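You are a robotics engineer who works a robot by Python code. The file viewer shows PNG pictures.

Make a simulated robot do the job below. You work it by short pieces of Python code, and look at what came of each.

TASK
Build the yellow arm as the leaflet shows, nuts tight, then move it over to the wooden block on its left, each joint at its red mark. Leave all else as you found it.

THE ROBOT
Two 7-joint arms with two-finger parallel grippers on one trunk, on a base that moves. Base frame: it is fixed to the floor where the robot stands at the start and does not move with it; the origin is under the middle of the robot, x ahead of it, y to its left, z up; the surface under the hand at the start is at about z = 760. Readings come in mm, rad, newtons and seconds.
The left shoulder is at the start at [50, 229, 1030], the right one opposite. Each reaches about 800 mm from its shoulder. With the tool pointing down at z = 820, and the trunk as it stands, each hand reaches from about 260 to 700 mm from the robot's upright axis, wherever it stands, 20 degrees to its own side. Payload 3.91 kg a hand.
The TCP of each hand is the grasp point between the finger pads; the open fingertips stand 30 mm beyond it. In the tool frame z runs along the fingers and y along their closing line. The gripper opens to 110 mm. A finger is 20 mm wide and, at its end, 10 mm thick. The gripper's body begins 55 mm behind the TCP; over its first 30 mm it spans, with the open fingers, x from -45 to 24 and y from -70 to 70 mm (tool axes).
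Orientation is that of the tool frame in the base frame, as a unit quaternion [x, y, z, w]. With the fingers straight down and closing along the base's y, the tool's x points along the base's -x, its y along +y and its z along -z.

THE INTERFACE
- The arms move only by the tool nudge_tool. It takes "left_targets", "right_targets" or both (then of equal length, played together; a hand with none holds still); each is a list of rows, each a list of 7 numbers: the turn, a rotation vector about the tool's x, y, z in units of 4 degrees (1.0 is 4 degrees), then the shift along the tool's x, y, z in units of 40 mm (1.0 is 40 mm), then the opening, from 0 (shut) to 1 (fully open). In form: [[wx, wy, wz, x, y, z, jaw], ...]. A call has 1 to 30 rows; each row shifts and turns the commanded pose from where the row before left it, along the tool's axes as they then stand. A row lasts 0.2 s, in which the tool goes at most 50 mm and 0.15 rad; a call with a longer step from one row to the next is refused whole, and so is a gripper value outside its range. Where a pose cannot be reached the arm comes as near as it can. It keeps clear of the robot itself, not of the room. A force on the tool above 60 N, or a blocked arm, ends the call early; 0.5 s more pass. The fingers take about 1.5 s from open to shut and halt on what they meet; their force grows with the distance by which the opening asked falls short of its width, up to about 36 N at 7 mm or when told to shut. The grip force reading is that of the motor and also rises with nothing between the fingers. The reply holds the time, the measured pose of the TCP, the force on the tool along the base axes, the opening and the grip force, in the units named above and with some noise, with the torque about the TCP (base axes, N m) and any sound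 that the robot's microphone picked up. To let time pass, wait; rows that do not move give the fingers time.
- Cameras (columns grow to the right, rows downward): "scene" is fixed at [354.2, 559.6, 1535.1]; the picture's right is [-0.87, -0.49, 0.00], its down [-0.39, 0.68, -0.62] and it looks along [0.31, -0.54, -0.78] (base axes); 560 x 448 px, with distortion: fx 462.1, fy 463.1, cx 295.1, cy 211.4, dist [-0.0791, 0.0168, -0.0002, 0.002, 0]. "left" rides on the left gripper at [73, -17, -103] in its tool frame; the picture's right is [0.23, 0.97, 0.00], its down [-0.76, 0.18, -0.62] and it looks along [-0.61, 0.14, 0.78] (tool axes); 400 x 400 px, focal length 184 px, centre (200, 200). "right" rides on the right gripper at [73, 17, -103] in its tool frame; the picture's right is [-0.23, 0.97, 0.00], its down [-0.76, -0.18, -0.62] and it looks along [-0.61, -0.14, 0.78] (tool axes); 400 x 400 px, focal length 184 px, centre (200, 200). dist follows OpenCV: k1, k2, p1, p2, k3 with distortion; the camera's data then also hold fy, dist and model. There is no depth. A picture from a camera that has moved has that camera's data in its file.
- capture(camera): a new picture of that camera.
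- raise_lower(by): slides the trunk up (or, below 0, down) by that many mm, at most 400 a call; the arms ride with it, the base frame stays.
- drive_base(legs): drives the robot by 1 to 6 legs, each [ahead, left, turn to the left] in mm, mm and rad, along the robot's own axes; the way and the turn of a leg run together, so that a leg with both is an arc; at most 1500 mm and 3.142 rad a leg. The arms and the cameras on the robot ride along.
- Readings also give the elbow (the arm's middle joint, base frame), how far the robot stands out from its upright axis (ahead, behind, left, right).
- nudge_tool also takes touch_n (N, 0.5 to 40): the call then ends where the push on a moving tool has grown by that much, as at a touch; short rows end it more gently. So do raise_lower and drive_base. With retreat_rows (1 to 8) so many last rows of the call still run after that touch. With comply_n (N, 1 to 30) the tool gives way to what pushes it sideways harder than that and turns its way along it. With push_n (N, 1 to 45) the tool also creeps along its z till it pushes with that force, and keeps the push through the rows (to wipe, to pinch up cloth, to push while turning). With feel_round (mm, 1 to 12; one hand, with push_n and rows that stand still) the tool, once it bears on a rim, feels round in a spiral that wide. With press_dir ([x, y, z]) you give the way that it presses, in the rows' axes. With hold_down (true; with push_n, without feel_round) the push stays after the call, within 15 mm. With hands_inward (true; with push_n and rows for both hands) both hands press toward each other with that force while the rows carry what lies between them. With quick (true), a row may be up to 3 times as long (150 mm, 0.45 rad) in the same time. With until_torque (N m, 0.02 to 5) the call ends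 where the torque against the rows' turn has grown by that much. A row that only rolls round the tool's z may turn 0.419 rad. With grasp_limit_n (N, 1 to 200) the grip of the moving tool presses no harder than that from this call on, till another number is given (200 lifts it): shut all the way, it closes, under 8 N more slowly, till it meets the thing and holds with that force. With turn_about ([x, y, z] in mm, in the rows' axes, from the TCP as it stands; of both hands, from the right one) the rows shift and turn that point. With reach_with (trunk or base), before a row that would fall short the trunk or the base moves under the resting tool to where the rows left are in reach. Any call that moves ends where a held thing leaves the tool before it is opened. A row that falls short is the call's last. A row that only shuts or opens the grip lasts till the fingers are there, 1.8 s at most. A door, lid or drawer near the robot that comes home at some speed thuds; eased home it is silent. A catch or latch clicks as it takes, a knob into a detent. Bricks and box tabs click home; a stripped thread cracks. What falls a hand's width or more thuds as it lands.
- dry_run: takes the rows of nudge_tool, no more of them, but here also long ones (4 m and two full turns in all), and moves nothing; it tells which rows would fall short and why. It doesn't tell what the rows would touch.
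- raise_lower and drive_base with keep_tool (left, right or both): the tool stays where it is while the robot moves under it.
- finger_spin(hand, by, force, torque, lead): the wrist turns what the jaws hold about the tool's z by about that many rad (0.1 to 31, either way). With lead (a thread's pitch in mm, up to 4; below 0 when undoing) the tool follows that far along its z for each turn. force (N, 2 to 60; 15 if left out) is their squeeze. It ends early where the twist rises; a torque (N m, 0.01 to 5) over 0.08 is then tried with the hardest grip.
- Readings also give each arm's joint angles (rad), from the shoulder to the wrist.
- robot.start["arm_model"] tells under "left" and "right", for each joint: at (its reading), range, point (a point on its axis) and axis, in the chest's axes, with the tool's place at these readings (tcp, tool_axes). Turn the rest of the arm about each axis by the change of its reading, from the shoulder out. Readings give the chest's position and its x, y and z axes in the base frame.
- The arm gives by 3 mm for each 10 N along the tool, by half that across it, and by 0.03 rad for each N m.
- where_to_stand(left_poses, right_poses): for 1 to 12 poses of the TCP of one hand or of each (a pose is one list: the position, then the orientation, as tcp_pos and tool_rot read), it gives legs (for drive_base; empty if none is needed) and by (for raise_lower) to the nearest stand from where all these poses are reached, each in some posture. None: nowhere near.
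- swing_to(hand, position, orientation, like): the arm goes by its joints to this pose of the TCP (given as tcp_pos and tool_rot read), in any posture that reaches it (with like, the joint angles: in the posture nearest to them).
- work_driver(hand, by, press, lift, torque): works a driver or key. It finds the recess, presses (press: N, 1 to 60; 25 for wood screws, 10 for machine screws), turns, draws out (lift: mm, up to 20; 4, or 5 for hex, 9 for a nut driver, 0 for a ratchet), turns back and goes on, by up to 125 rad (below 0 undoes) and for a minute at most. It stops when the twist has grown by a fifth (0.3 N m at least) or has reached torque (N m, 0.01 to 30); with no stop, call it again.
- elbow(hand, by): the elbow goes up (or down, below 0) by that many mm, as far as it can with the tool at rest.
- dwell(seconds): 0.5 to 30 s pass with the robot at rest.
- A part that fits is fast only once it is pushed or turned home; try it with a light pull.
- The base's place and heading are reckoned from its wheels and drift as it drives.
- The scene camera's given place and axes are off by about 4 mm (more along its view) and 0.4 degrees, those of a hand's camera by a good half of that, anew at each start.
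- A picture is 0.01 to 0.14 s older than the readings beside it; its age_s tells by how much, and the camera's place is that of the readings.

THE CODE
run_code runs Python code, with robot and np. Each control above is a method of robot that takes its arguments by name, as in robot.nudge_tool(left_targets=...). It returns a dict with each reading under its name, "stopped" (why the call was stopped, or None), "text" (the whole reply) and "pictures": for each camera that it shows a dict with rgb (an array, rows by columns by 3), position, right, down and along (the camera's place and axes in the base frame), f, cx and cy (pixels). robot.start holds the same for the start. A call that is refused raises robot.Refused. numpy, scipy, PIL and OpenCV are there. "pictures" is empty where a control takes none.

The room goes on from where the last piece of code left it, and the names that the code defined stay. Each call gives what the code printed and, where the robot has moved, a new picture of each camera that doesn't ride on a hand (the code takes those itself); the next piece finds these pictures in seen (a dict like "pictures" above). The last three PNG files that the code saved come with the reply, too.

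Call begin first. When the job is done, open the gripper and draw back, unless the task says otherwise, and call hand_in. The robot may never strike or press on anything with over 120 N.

Request:
begin()

```text
The code runs in /workdir/runs/start0.
t: 0.0
left_tcp_pos: [430.7, 248.9, 969.1]
left_tool_rot: [-0.001, 1.0, 0.0, 0.0]
left_contact_force: [0.7, -0.4, -0.9]
left_wrist_torque: [-0.01, -0.02, -0.02]
left_grip_width: 109.9
left_finger_force: 0.1
left_joint angles: [1.686, 0.929, -1.302, 1.833, -1.403, 1.899, -2.199]
left_elbow: [246.1, 467.8, 1055.8]
right_tcp_pos: [339.6, -94.4, 1063.7]
right_tool_rot: [0.0, 1.0, 0.0, 0.0]
right_contact_force: [0.2, 0.1, -0.6]
right_wrist_torque: [-0.01, 0.04, -0.01]
right_grip_width: 109.9
right_finger_force: 0.2
right_joint angles: [1.916, 0.522, -1.199, 1.89, -1.08, 1.963, -1.616]
right_elbow: [308.7, -366.7, 1129.7]
trunk travel left (down, up): [-250.0, 253.0]
robot x, y, heading: [2.0, 0.6, -0.002]
stands out: [479.0, 295.0, 533.0, 433.0]
chest position: [0.0, -0.5, 1030.2]
chest axes: [[1.0, 0.0, 0.0], [0.0, 1.0, 0.0], [0.0, 0.0, 1.0]]
at 0 s; pictures: scene
```

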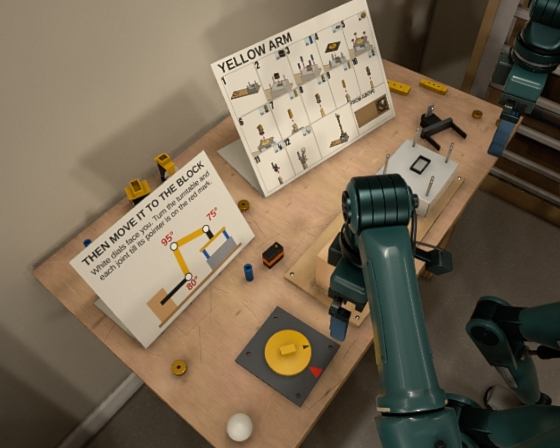

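```python
from PIL import Image
import json
print(robot.start.keys())
print(robot.start['arm_model'])
for c in ['scene','left','right']:
    r=robot.capture(camera=c)
    p=r['pictures'][c]
    print(c,{k:v for k,v in p.items() if k!='rgb'})
    im=Image.fromarray(p['rgb']); im=im.resize((im.width*2,im.height*2),Image.LANCZOS); im.save(f'{c}.png')
print(r['text'])
```

```text
dict_keys(['stopped', 'text', 't', 'left_tcp_pos', 'left_tool_rot', 'left_contact_force', 'left_wrist_torque', 'left_grip_width', 'left_finger_force', 'left_joint angles', 'left_elbow', 'right_tcp_pos', 'right_tool_rot', 'right_contact_force', 'right_wrist_torque', 'right_grip_width', 'right_finger_force', 'right_joint angles', 'right_elbow', 'trunk travel left (down, up)', 'robot x, y, heading', 'stands out', 'chest position', 'chest axes', 'pictures', 'arm_model'])
{'left': {'at': [1.68564, 0.92782, -1.30184, 1.83172, -1.40359, 1.89927, -2.19877], 'range': [[-1.15192, 2.96706], [-0.40143, 2.56563], [-2.56563, 2.56563], [0.03491, 2.51327], [-2.86234, 2.86234], [-2.00713, 2.00713], [-3.00197, 3.00197]], 'point': [[50.0, 164.6, 0.0], [50.0, 229.0, 0.0], [105.4, 303.4, 6.4], [249.4, 465.5, 28.4], [318.2, 404.6, 62.5], [431.9, 248.5, 128.3], [431.9, 248.5, 73.3]], 'axis': [[0.0, -1.0, 0.0], [-0.1146, 0.0, 0.9934], [-0.5956, -0.8003, -0.0687], [0.3218, -0.1593, -0.9333], [-0.5574, 0.765, -0.3227], [0.8082, 0.5888, -0.0002], [0.0001, 0.0002, 1.0]], 'slides': [False, False, False, False, False, False, False], 'tcp': [431.9, 248.5, -61.7], 'tool_axes': [[-1.0, -0.0017, 0.0001], [-0.0017, 1.0, -0.0002], [-0.0001, -0.0002, -1.0]]}, 'right': {'at': [1.91602, 0.52185, -1.19869, 1.88932, -1.08053, 1.96297, -1.61687], 'range': [[-1.15192, 2.96706], [-0.40143, 2.56563], [-2.56563, 2.56563], [0.03491, 2.51327], [-2.86234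, 2.86234], [-2.00713, 2.00713], [-3.00197, 3.00197]], 'point': [[50.0, -164.6, 0.0], [50.0, -229.0, 0.0], [125.9, -275.4, 27.3], [309.1, -367.4, 100.9], [330.7, -283.2, 146.3], [339.4, -94.9, 224.3], [339.4, -94.9, 169.3]], 'axis': [[0.0, -1.0, 0.0], [0.3384, 0.0, -0.941], [0.8157, -0.4985, 0.2934], [-0.4858, -0.3151, 0.8153], [0.0427, 0.9231, 0.3822], [-0.9989, 0.0462, 0.0001], [-0.0001, 0.0001, -1.0]], 'slides': [False, False, False, False, False, False, False], 'tcp': [339.4, -94.9, 34.3], 'tool_axes': [[-1.0, 0.0001, 0.0001], [0.0001, 1.0, 0.0001], [-0.0001, 0.0001, -1.0]]}}
scene {'position': array([ 354.2,  559.6, 1535.1]), 'right': array([-0.8697, -0.4935,  0.    ]), 'down': array([-0.3872,  0.6825, -0.6199]), 'along': array([ 0.3059, -0.5392, -0.7847]), 'f': 462.1, 'cx': 295.1, 'cy': 211.4, 'fy': 463.1, 'dist': array([-0.0791,  0.0168, -0.0002,  0.002 ,  0.    ]), 'model': 'radial', 'age_s': 0.074}
left {'position': array([ 360.1,  232. , 1071.2]), 'right': array([-0.228 ,  0.9737, -0.0017]), 'down': array([0.7611, 0.1792, 0.6234]), 'along': array([ 0.6072,  0.1408, -0.7819]), 'f': 183.7, 'cx': 200.0, 'cy': 200.0, 'age_s': 0.023}
right {'position': array([ 266.4,  -78.4, 1166.3]), 'right': array([0.2289, 0.9734, 0.    ]), 'down': array([ 0.7617, -0.1791,  0.6226]), 'along': array([ 0.6061, -0.1424, -0.7825]), 'f': 183.7, 'cx': 200.0, 'cy': 200.0, 'age_s': 0.025}
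taken
at 0 s; pictures: scene.png, left.png, right.png
```

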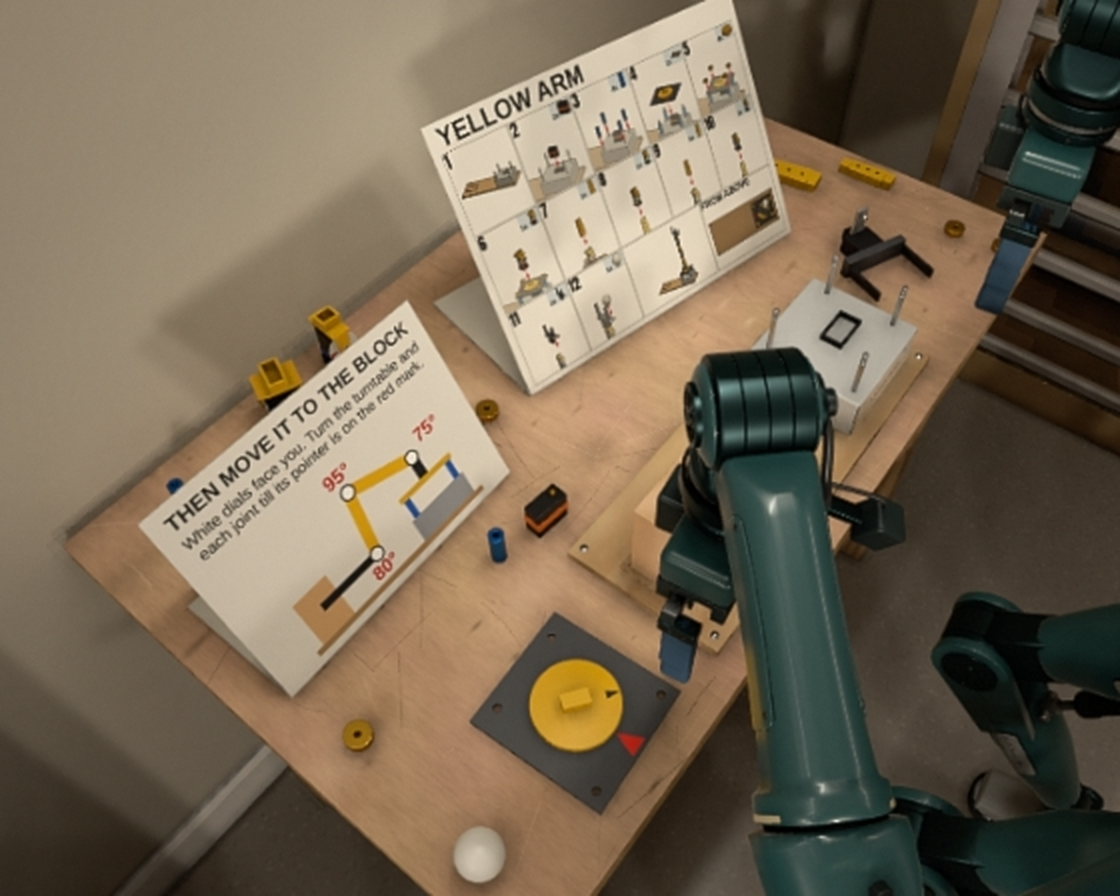

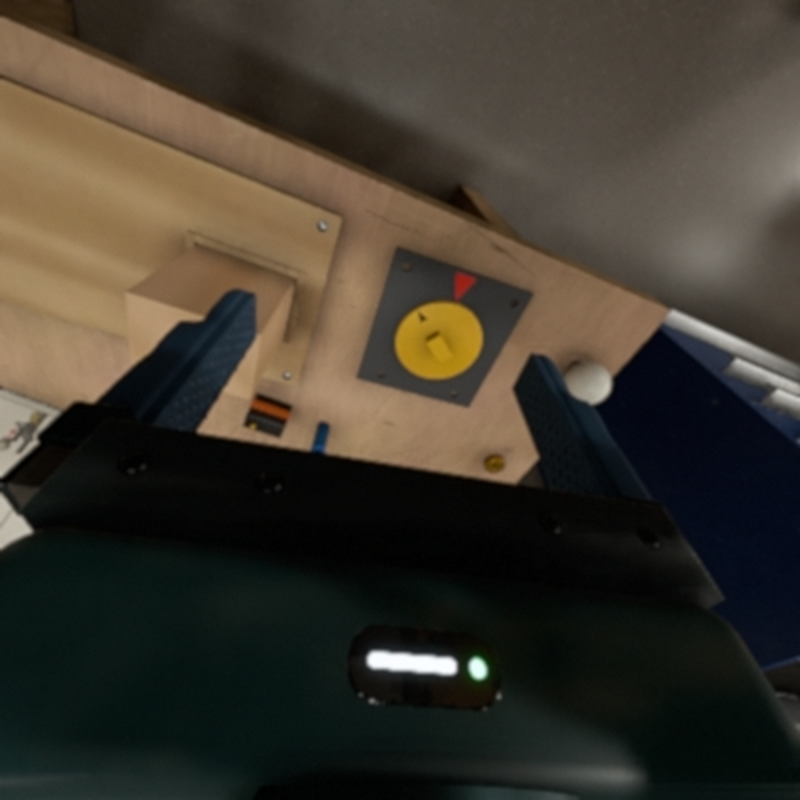

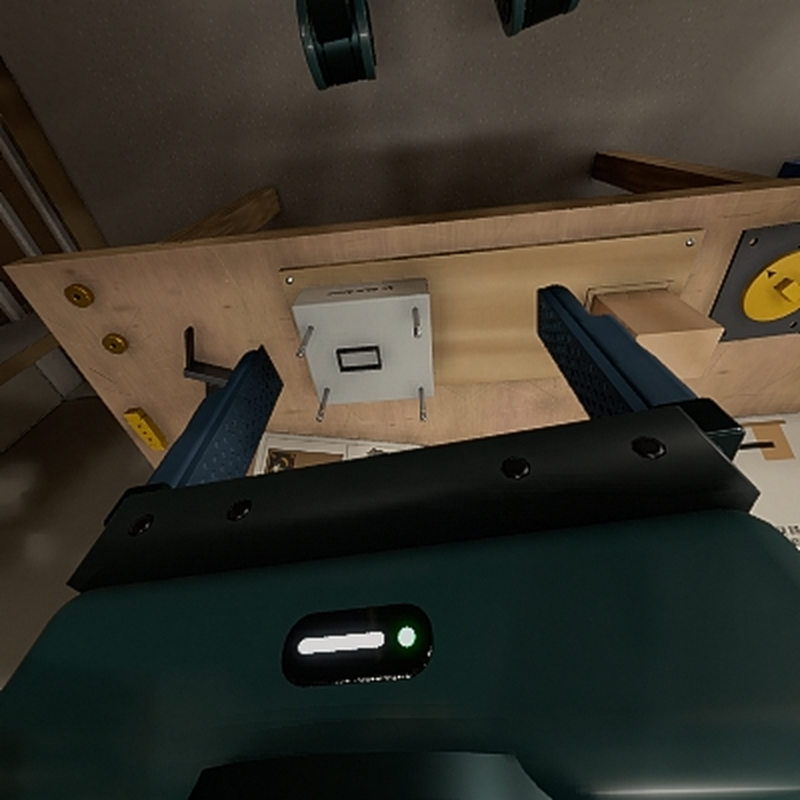

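```python
lib = r'''
import numpy as np, cv2
from PIL import Image, ImageDraw
from scipy.spatial.transform import Rotation as Rot
np.set_printoptions(precision=3, suppress=True, linewidth=150)
def ray(p,u,v):
    if 'dist' in p and p.get('dist') is not None:
        K=np.array([[p['f'],0,p['cx']],[0,p.get('fy',p['f']),p['cy']],[0,0,1.]])
        x,y=cv2.undistortPoints(np.array([[[u,v]]],float),K,np.array(p['dist'],float))[0,0]
    else:
        x,y=(u-p['cx'])/p['f'],(v-p['cy'])/p['f']
    d=np.array(p['along'])+x*np.array(p['right'])+y*np.array(p['down'])
    return np.array(p['position'],float),d/np.linalg.norm(d)
def onz(p,u,v,z):
    o,d=ray(p,u,v); return o+d*(z-o[2])/d[2]
def proj(p,X):
    X=np.atleast_2d(np.array(X,float))-np.array(p['position'])
    c=np.stack([X@np.array(p['right']),X@np.array(p['down']),X@np.array(p['along'])],1)
    if 'dist' in p and p.get('dist') is not None:
        K=np.array([[p['f'],0,p['cx']],[0,p.get('fy',p['f']),p['cy']],[0,0,1.]])
        return cv2.projectPoints(c,np.zeros(3),np.zeros(3),K,np.array(p['dist'],float))[0][:,0]
    return np.stack([p['cx']+p['f']*c[:,0]/c[:,2],p['cy']+p['f']*c[:,1]/c[:,2]],1)
def tri(obs):
    A=np.zeros((3,3));b=np.zeros(3);rs=[]
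    for p,u,v in obs:
        o,d=ray(p,u,v);M=np.eye(3)-np.outer(d,d);A+=M;b+=M@o;rs.append((o,M))
    X=np.linalg.solve(A,b)
    return X,[round(float(np.linalg.norm(M@(X-o))),2) for o,M in rs]
'''
open('lib.py','w').write(lib); exec(lib)
S0=robot.capture(camera='scene')['pictures']['scene']
pts={'leaf1 bl':(531,393),'leaf1 br':(790,232),'leaf2 bl':(292,695),'leaf2 br':(510,472),'tablecorner far-left':(65,543),'table near right':(1045,232),'nut1':(357,737),'nut2':(486,411),'nut3':(954,229),'spacer':(498,558),'servo':(546,520),'plate':(576,712),'ball':(479,865),'link1':(800,178),'link2':(867,176),'claw':(880,260),'board c1':(569,553),'board c2':(718,652),'board c3':(926,355)}
for k,(u,v) in pts.items(): print(k,onz(S0,u/2,v/2,760))
im=Image.fromarray(S0['rgb']).crop((200,0,410,205)).resize((1260,1230),Image.BICUBIC); im.save('a.png')
```

```text
leaf1 bl [733.387  22.893 760.   ]
leaf1 br [ 587.048 -371.001  760.   ]
leaf2 bl [734.448 421.213 760.   ]
leaf2 br [696.297 123.535 760.   ]
tablecorner far-left [1036.448  417.696  760.   ]
table near right [ 296.336 -541.92   760.   ]
nut1 [661.416 421.821 760.   ]
nut2 [762.37   68.501 760.   ]
nut3 [ 403.172 -485.488  760.   ]
spacer [651.934 214.425 760.   ]
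servo [634.093 154.798 760.   ]
plate [510.575 309.11  760.   ]
ball [514.345 455.462 760.   ]
link1 [ 617.214 -483.897  760.   ]
link2 [ 538.781 -535.187  760.   ]
claw [ 468.674 -377.917  760.   ]
board c1 [595.435 175.848 760.   ]
board c2 [427.4   198.171 760.   ]
board c3 [ 370.774 -248.574  760.   ]
at 0 s; pictures: a.png
```

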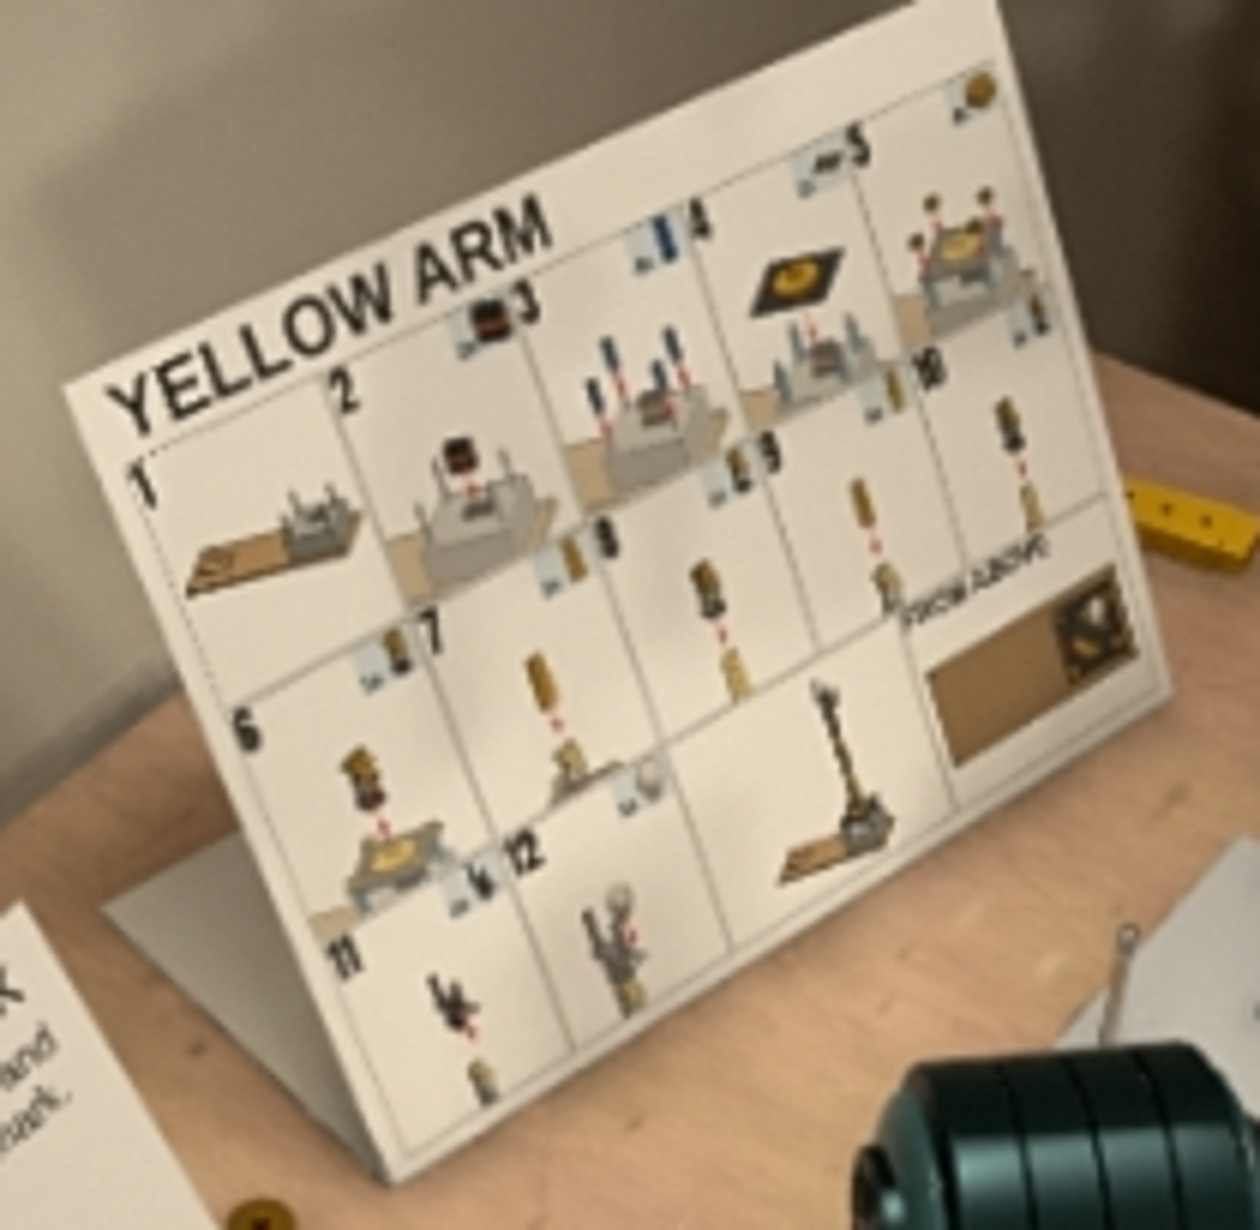

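```python
lib2 = r'''
import time
ST={}
GR={'left':1.0,'right':1.0}
def upd(r):
    for k,v in r.items():
        if k not in('pictures',): ST[k]=v
    return r
def pose(h):
    return np.array(ST[h+'_tcp_pos'],float), Rot.from_quat(ST[h+'_tool_rot']).as_matrix()
def rows_between(p0,R0,p1,R1,jaw,step=30.,astep=0.12,n=None):
    rv=Rot.from_matrix(R0.T@R1).as_rotvec()
    if n is None: n=max(1,int(np.ceil(np.linalg.norm(p1-p0)/step)),int(np.ceil(np.linalg.norm(rv)/astep)))
    rows=[];R=R0.copy();dR=Rot.from_rotvec(rv/n).as_matrix()
    for i in range(n):
        d=R.T@((p1-p0)/n)
        rows.append([float(x) for x in list(rv/n/np.radians(4))+list(d/40)+[jaw]])
        R=R@dR
    return rows
def nudge(h,rows,**kw):
    r=upd(robot.nudge_tool(**{h+'_targets':rows},**kw)); return r
def brief(h):
    p,R=pose(h)
    return f"{h} p={np.round(p,1)} z={np.round(R[:,2],3)} y={np.round(R[:,1],3)} F={ST[h+'_contact_force']} T={ST[h+'_wrist_torque']} w={ST[h+'_grip_width']} ff={ST[h+'_finger_force']}"
def extra(r):
    keys=('t:','left_','right_','trunk travel','robot x','stands out','chest ')
    return ' | '.join(l for l in r['text'].split('\n') if not l.startswith(keys))
def dry(h,p1,R1):
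    p0,R0=pose(h)
    rows=rows_between(p0,R0,np.array(p1,float),R1,GR[h],step=45,astep=0.14)
    if len(rows)>30: rows=rows_between(p0,R0,np.array(p1,float),R1,GR[h],n=30)
    return robot.dry_run(**{h+'_targets':rows})['text']
def Rdown(yaw=0):
    # fingers down; yaw 0: closing along base y, camera on the robot side
    return Rot.from_euler('z',yaw,degrees=True).as_matrix()@np.diag([-1.,1,-1])
CAM={'left':(np.array([73,-17,-103.]),np.array([[0.228,0.9737,0],[-0.7611,0.1792,-0.6234],[-0.6072,0.1408,0.7819]])),
     'right':(np.array([73,17,-103.]),np.array([[-0.2289,0.9734,0],[-0.7617,-0.1791,-0.6226],[-0.6061,-0.1424,0.7825]]))}
PICS={}
def snap(c,name=None,scale=2,rot=False):
    r=robot.capture(camera=c); p=r['pictures'][c]
    if name:
        PICS[name]=p
        im=Image.fromarray(p['rgb']); im=im.resize((im.width*scale,im.height*scale),Image.BICUBIC)
        if rot: im=im.rotate(180)
        im.save(name+'.png')
    return p
def rectify(p,O,ex,ey,w,h,s=3):
    # picture of plane O+ex*u+ey*v, u in 0..w, v in 0..h (mm), s px per mm
    U,V=np.meshgrid(np.arange(int(w*s))/s,np.arange(int(h*s))/s)
    X=np.array(O,float)+U.reshape(-1,1)*np.array(ex,float)+V.reshape(-1,1)*np.array(ey,float)
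    uv=proj(p,X).astype(np.float32)
    dep=(X-np.array(p['position']))@np.array(p['along'])
    uv[dep<1]=-100
    return cv2.remap(p['rgb'],uv[:,0].reshape(U.shape),uv[:,1].reshape(U.shape),cv2.INTER_CUBIC)
'''
open('lib2.py','w').write(lib2); exec(lib2)
upd(robot.start)
r=robot.capture(camera='right'); print(r.keys())
bl=onz(S0,531/2,393/2,760); br=onz(S0,790/2,232/2,760)
ex=(br-bl)/np.linalg.norm(br-bl)
o,d=ray(S0,421/2,128/2)
t=((bl-o)@ex)/(d@ex); tl=o+t*d; print(tl,np.linalg.norm(tl-bl),np.linalg.norm(br-bl))
up=(tl-bl)/np.linalg.norm(tl-bl); nrm=np.cross(ex,up); print(ex,up,nrm)
Image.fromarray(rectify(S0,tl,ex,-up,425,305)).save('a.png')
```

```text
dict_keys(['stopped', 'text', 'taken', 'pictures'])
[ 877.668  -30.711 1017.492] 299.9873367259808 420.19875014287163
[-0.348 -0.937  0.   ] [ 0.481 -0.179  0.858] [-0.805  0.299  0.513]
at 0 s; pictures: a.png
```

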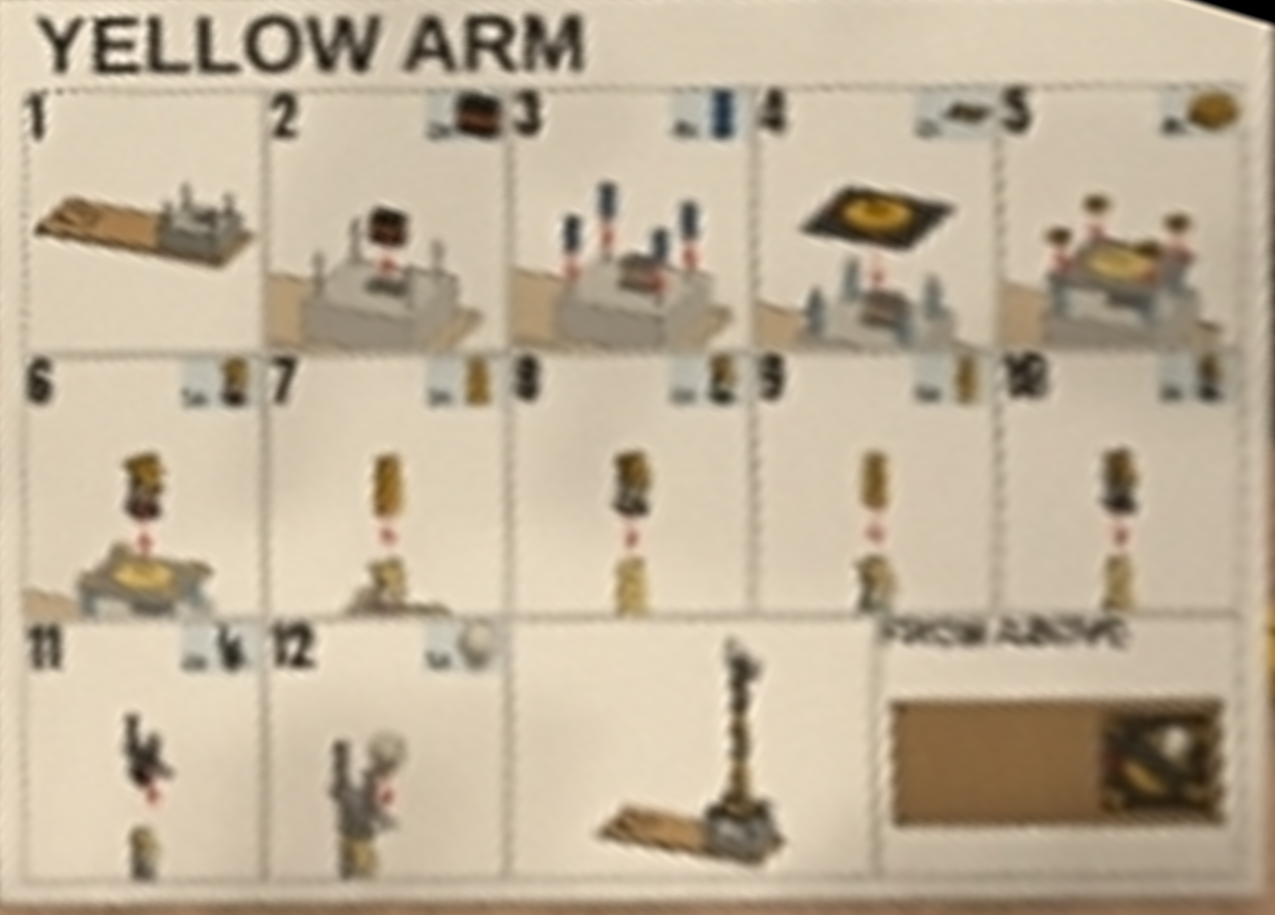

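```python
lib3=r'''
def move(h,p1,R1=None,jaw=None,step=30.,astep=0.12,fix=1,verbose=True,**kw):
    p0,R0=pose(h); p1=np.array(p1,float)
    if R1 is None: R1=R0
    if jaw is not None: GR[h]=jaw
    rows=rows_between(p0,R0,p1,R1,GR[h],step,astep)
    r=None
    for i in range(0,len(rows),30):
        r=nudge(h,rows[i:i+30],**kw)
        e=extra(r)
        if r['stopped']: print('STOPPED',r['stopped'],e); print(brief(h)); return r
    p,R=pose(h)
    if verbose: print(brief(h),'err',np.round(p-p1,1),round(np.degrees(Rot.from_matrix(R.T@R1).magnitude()),2),e)
    return r
def Rz(z,yhint):
    z=np.array(z,float); z/=np.linalg.norm(z); y=np.array(yhint,float); y=y-z*(y@z); y/=np.linalg.norm(y)
    return np.stack([np.cross(y,z),y,z],1)
def lookpose(h,T,dirn,D,yhint,a=20):
    R=Rz(dirn,yhint)@Rot.from_euler('y',a,degrees=True).as_matrix()
    c=np.array(T,float)-D*np.array(dirn)/np.linalg.norm(dirn)
    return c-R@CAM[h][0],R
'''
open('lib3.py','w').write(lib3); exec(lib3)
LC=bl+ex*210+up*150
p,R=lookpose('right',LC,-nrm,270,-ex,a=20)
print(p,R); print(dry('right',p,R))
```

```text
[ 623.246 -178.348  993.455] [[-0.727  0.348  0.592]
 [ 0.27   0.937 -0.22 ]
 [-0.631 -0.    -0.776]]
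every row is in reach
at 0 s; pictures: scene
```

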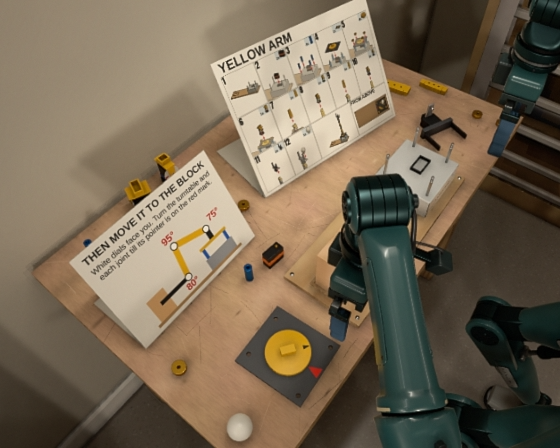

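```python
move('right',p,R)
P=snap('right','r1',scale=3,rot=True)
Image.fromarray(rectify(P,tl,ex,-up,425,305)).save('a.png')
```

```text
right p=[ 622.8 -179.6  993.9] z=[ 0.593 -0.218 -0.775] y=[0.348 0.937 0.003] F=[0.3, 0.8, 1.0] T=[0.02, 0.01, 0.05] w=109.9 ff=0.0 err [-0.4 -1.3  0.4] 0.16 right joints allow a turn about the tool's z of: [5.236, -1.222]
at 3 s; pictures: scene, r1.png, a.png
```

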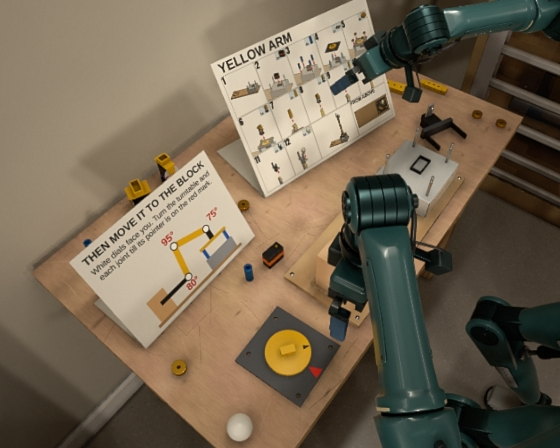

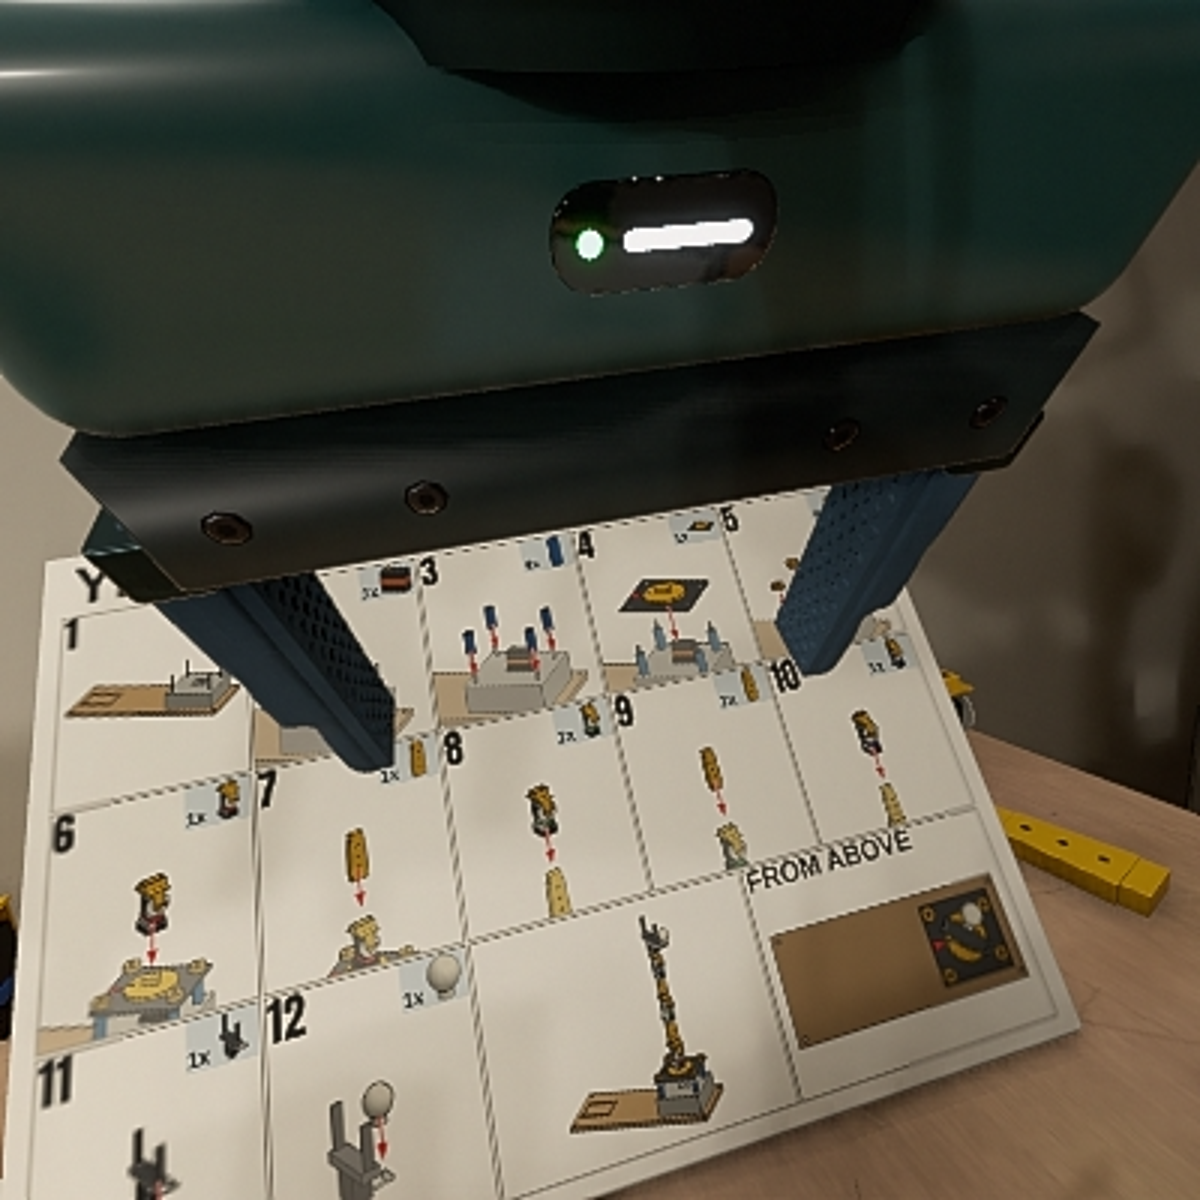

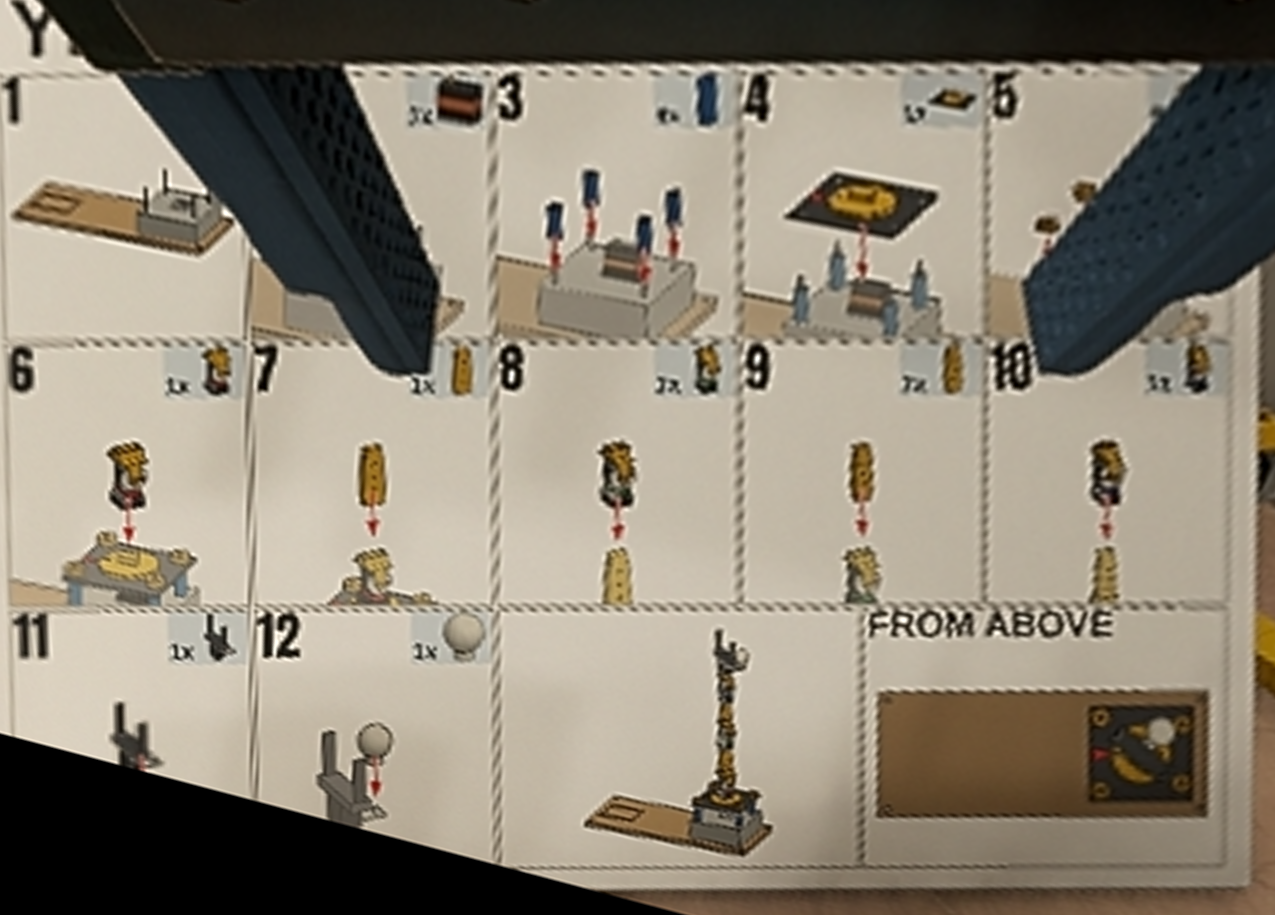

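```python
def leaf(u,v): return tl+ex*u-up*v
def leafshot(u,v,D=180,tilt=0,name='a',w=170,hh=100,s=7):
    d=Rot.from_rotvec(-ex*np.radians(tilt)).apply(-nrm)
    p,R=lookpose('right',leaf(u,v),d,D,-ex,a=8)
    tips=[p+R@np.array([sx*10,sy*65,30]) for sx in(-1,1) for sy in (-1,1)]
    print('clear',min((t-tl)@nrm for t in tips),'d',d, 'cam',p+R@CAM['right'][0])
    t=dry('right',p,R)
    if 'every row' not in t: print(t); return
    move('right',p,R)
    P=snap('right'); PICS[name]=P
    Image.fromarray(rectify(P,leaf(u-w/2,v-hh/2),ex,-up,w,hh,s)).save(name+'.png')
leafshot(205,158,name='L8',w=200)
leafshot(85,158,name='L6')
leafshot(340,158,name='L10')
```

```text
clear 36.74297947768573 d [ 0.805 -0.299 -0.513] cam [ 585.454 -140.838  974.228]
right p=[ 697.5 -199.7  967.4] z=[ 0.727 -0.271 -0.63 ] y=[0.351 0.937 0.001] F=[0.2, -0.3, 0.1] T=[0.01, 0.03, -0.01] w=109.9 ff=0.1 err [-0.1  1.   1. ] 0.25 right joints allow a turn about the tool's z of: [5.236, -1.222]
clear 36.74297947768573 d [ 0.805 -0.299 -0.513] cam [627.245 -28.35  974.228]
right p=[737.4 -88.5 964.9] z=[ 0.729 -0.27  -0.629] y=[ 0.344  0.939 -0.004] F=[0.0, 0.0, -0.3] T=[0.0, -0.01, 0.0] w=109.9 ff=0.0 err [-2.  -0.3 -1.5] 0.34 right joints allow a turn about the tool's z of: [5.061, -1.047]
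clear 36.742979477685644 d [ 0.805 -0.299 -0.513] cam [ 538.438 -267.387  974.228]
right p=[ 653.  -325.7  967.6] z=[ 0.732 -0.275 -0.623] y=[ 0.35   0.937 -0.002] F=[-0.2, -0.1, -0.1] T=[-0.01, 0.04, -0.02] w=109.9 ff=0.1 err [2.4 1.5 1.2] 0.38 right joints allow a turn about the tool's z of: [5.411, -1.222]
at 7 s; pictures: scene, L8.png, L6.png, L10.png
```

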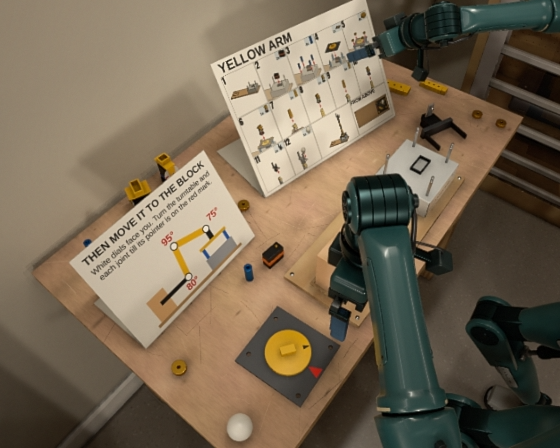

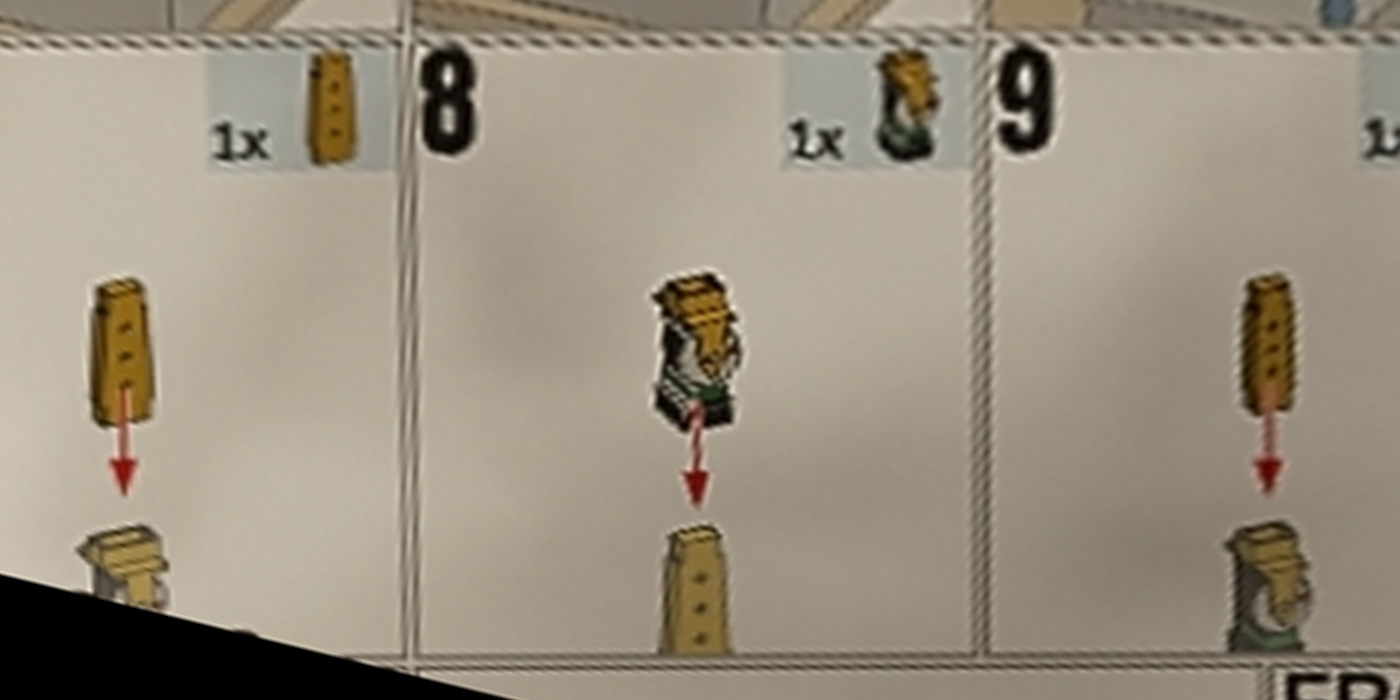

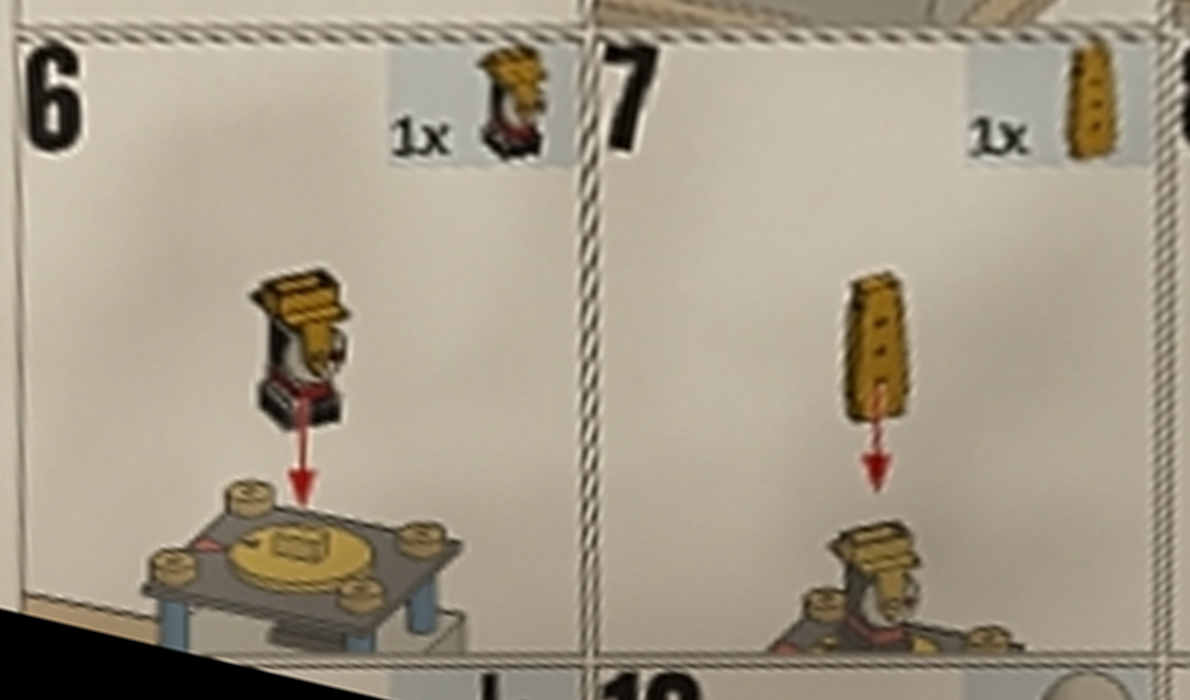

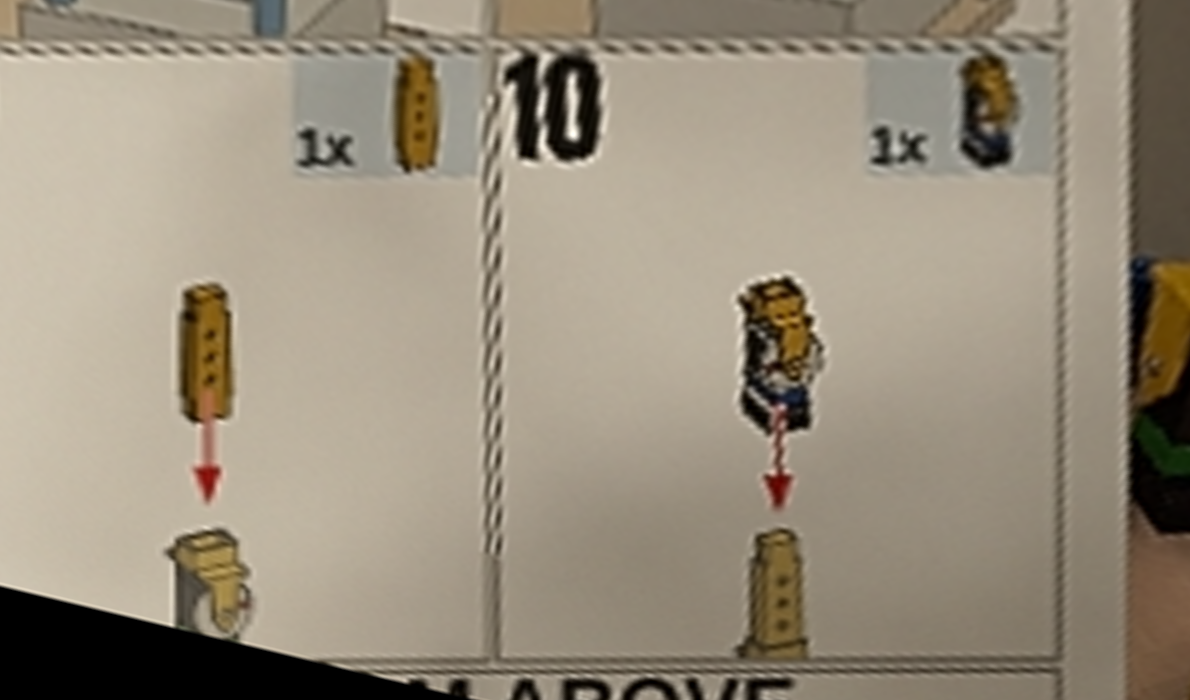

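```python
leafshot(330,72,name='L45',w=180)
leafshot(205,72,name='L3',w=200)
leafshot(85,72,name='L12')
```

```text
clear 36.74297947768566 d [ 0.805 -0.299 -0.513] cam [ 583.283 -273.38  1048.045]
right p=[ 694.3 -334.  1040.4] z=[ 0.725 -0.27  -0.634] y=[0.351 0.936 0.003] F=[1.1, 0.4, 0.7] T=[-0.03, 0.0, 0.02] w=109.9 ff=0.0 err [-1.2 -0.8  0.2] 0.55 right joints allow a turn about the tool's z of: [5.585, -0.873]
clear 36.74297947768555 d [ 0.805 -0.299 -0.513] cam [ 626.816 -156.205 1048.045]
right p=[ 738.1 -217.7 1039. ] z=[ 0.728 -0.278 -0.626] y=[ 0.355  0.935 -0.002] F=[0.7, -1.2, -0.2] T=[0.01, 0.0, -0.02] w=109.9 ff=0.1 err [-0.9 -1.7 -1.2] 0.42 right joints allow a turn about the tool's z of: [5.411, -0.873]
clear 36.7429794776857 d [ 0.805 -0.299 -0.513] cam [ 668.607  -43.717 1048.045]
right hand would fall short: row 3 (row 3: the arm is stretched; short by 30.0 mm and 0.0 rad; no clear posture reaches the last pose from here; it does with the base 100.0 mm ahead and 0.0 to the left; it does with the tool turned by [0.087, -0.419, 0.297] rad about the base axes; with reach_with the robot looks for a place from which the rows are in reach)
at 10 s; pictures: scene, L45.png, L3.png
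```

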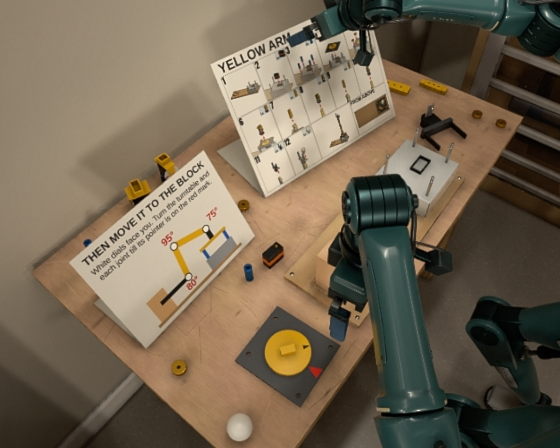

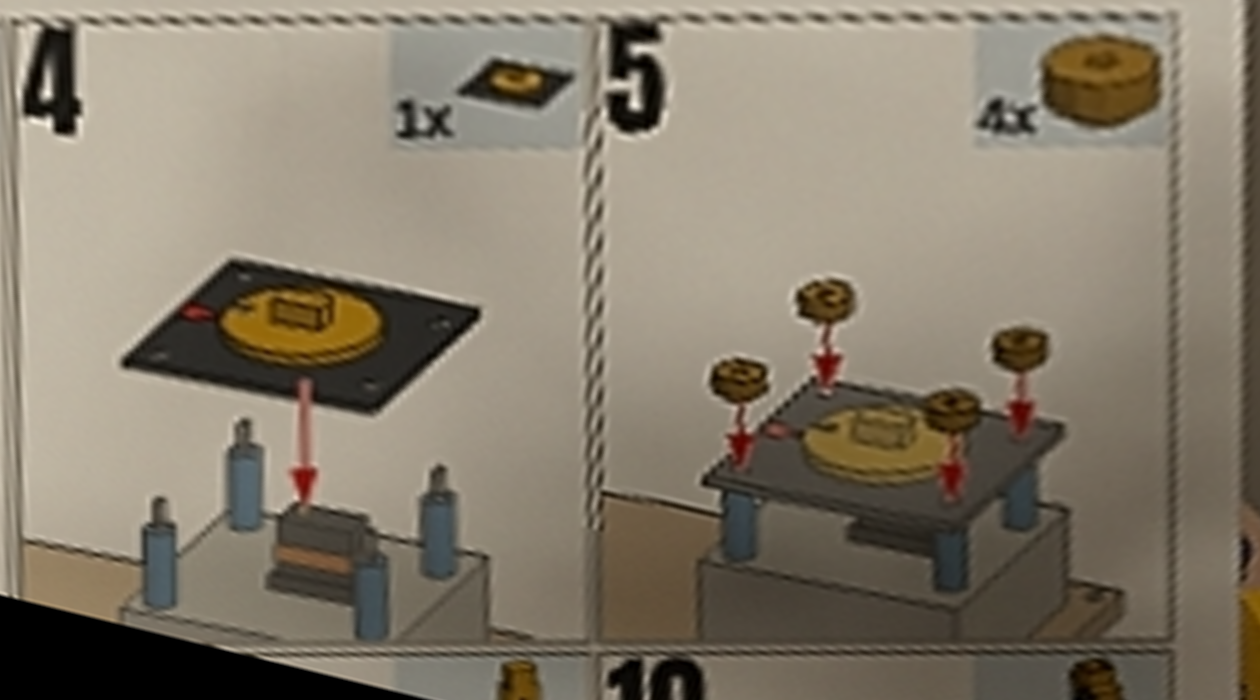

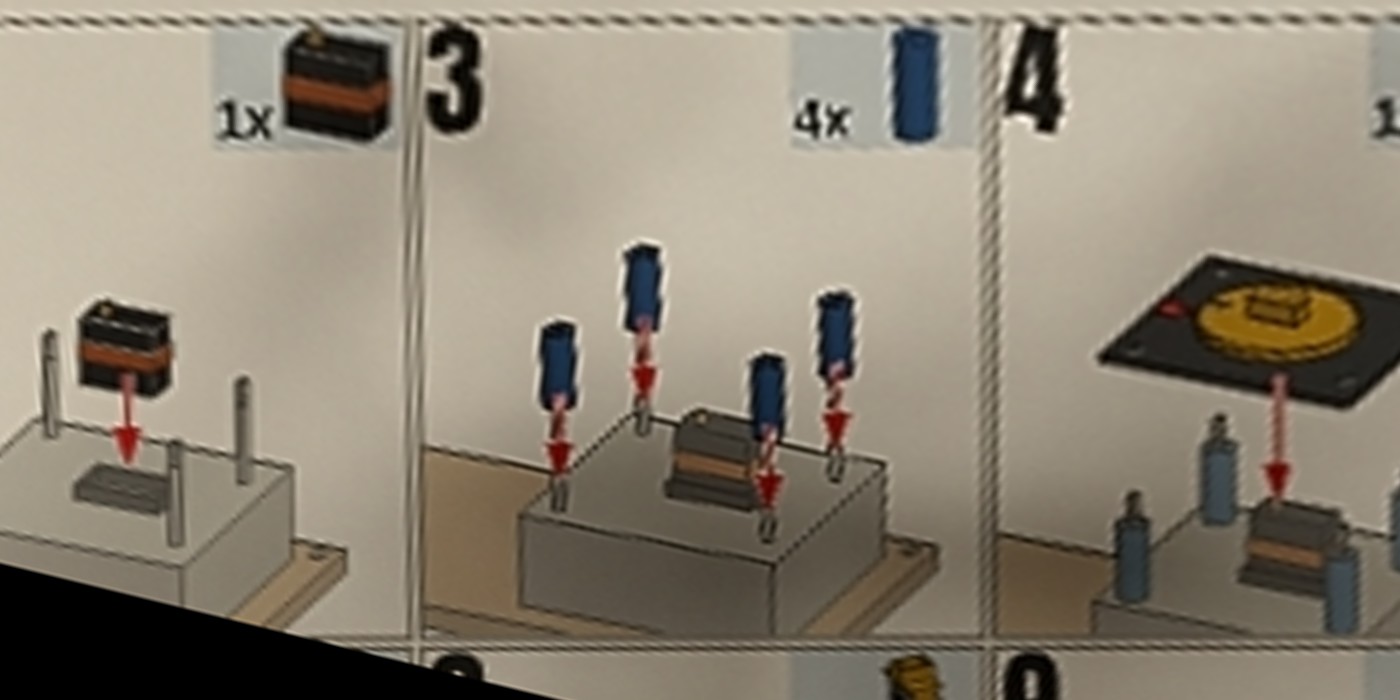

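```python
p,R=pose('right'); move('right',p+nrm*30,R)
leafshot(345,245,D=180,tilt=12,name='Labove',w=150,s=8)
leafshot(225,245,D=180,tilt=12,name='Lfin',w=150,s=8)
leafshot(85,245,D=180,tilt=12,name='L11',w=170,s=7)
```

```text
right p=[ 713.2 -208.3 1053.7] z=[ 0.734 -0.273 -0.622] y=[0.35  0.937 0.001] F=[-0.9, -0.6, 0.3] T=[0.02, 0.01, -0.01] w=109.9 ff=0.1 err [-0.8  0.4 -0.7] 0.49 right joints allow a turn about the tool's z of: [5.411, -1.047]
clear 22.699777671528636 d [ 0.687 -0.255 -0.68 ] cam [ 516.018 -264.391  929.656]
right p=[ 627.6 -323.7  896.9] z=[ 0.591 -0.219 -0.777] y=[ 0.347  0.938 -0.   ] F=[-0.1, -0.1, 0.2] T=[-0.02, 0.04, -0.02] w=109.9 ff=0.0 err [ 3.5 -1.   1.1] 0.13 right joints allow a turn about the tool's z of: [5.585, -1.047]
clear 22.69977767152858 d [ 0.687 -0.255 -0.68 ] cam [ 557.809 -151.903  929.656]
right p=[ 665.  -209.1  894.7] z=[ 0.591 -0.219 -0.777] y=[ 0.347  0.938 -0.   ] F=[0.5, -0.3, 0.4] T=[0.03, 0.0, 0.01] w=109.9 ff=0.1 err [-0.9  1.1 -1.1] 0.13 right joints allow a turn about the tool's z of: [5.236, -1.222]
clear 22.699777671528594 d [ 0.687 -0.255 -0.68 ] cam [606.566 -20.668 929.656]
right p=[713.4 -81.2 896.3] z=[ 0.59  -0.219 -0.777] y=[0.348 0.937 0.   ] F=[-0.1, -0.5, 0.0] T=[0.02, -0.02, -0.03] w=109.9 ff=0.1 err [-1.3 -2.2  0.5] 0.1 right joints allow a turn about the tool's z of: [5.061, -1.047]
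at 16 s; pictures: scene, Labove.png, Lfin.png, L11.png
```

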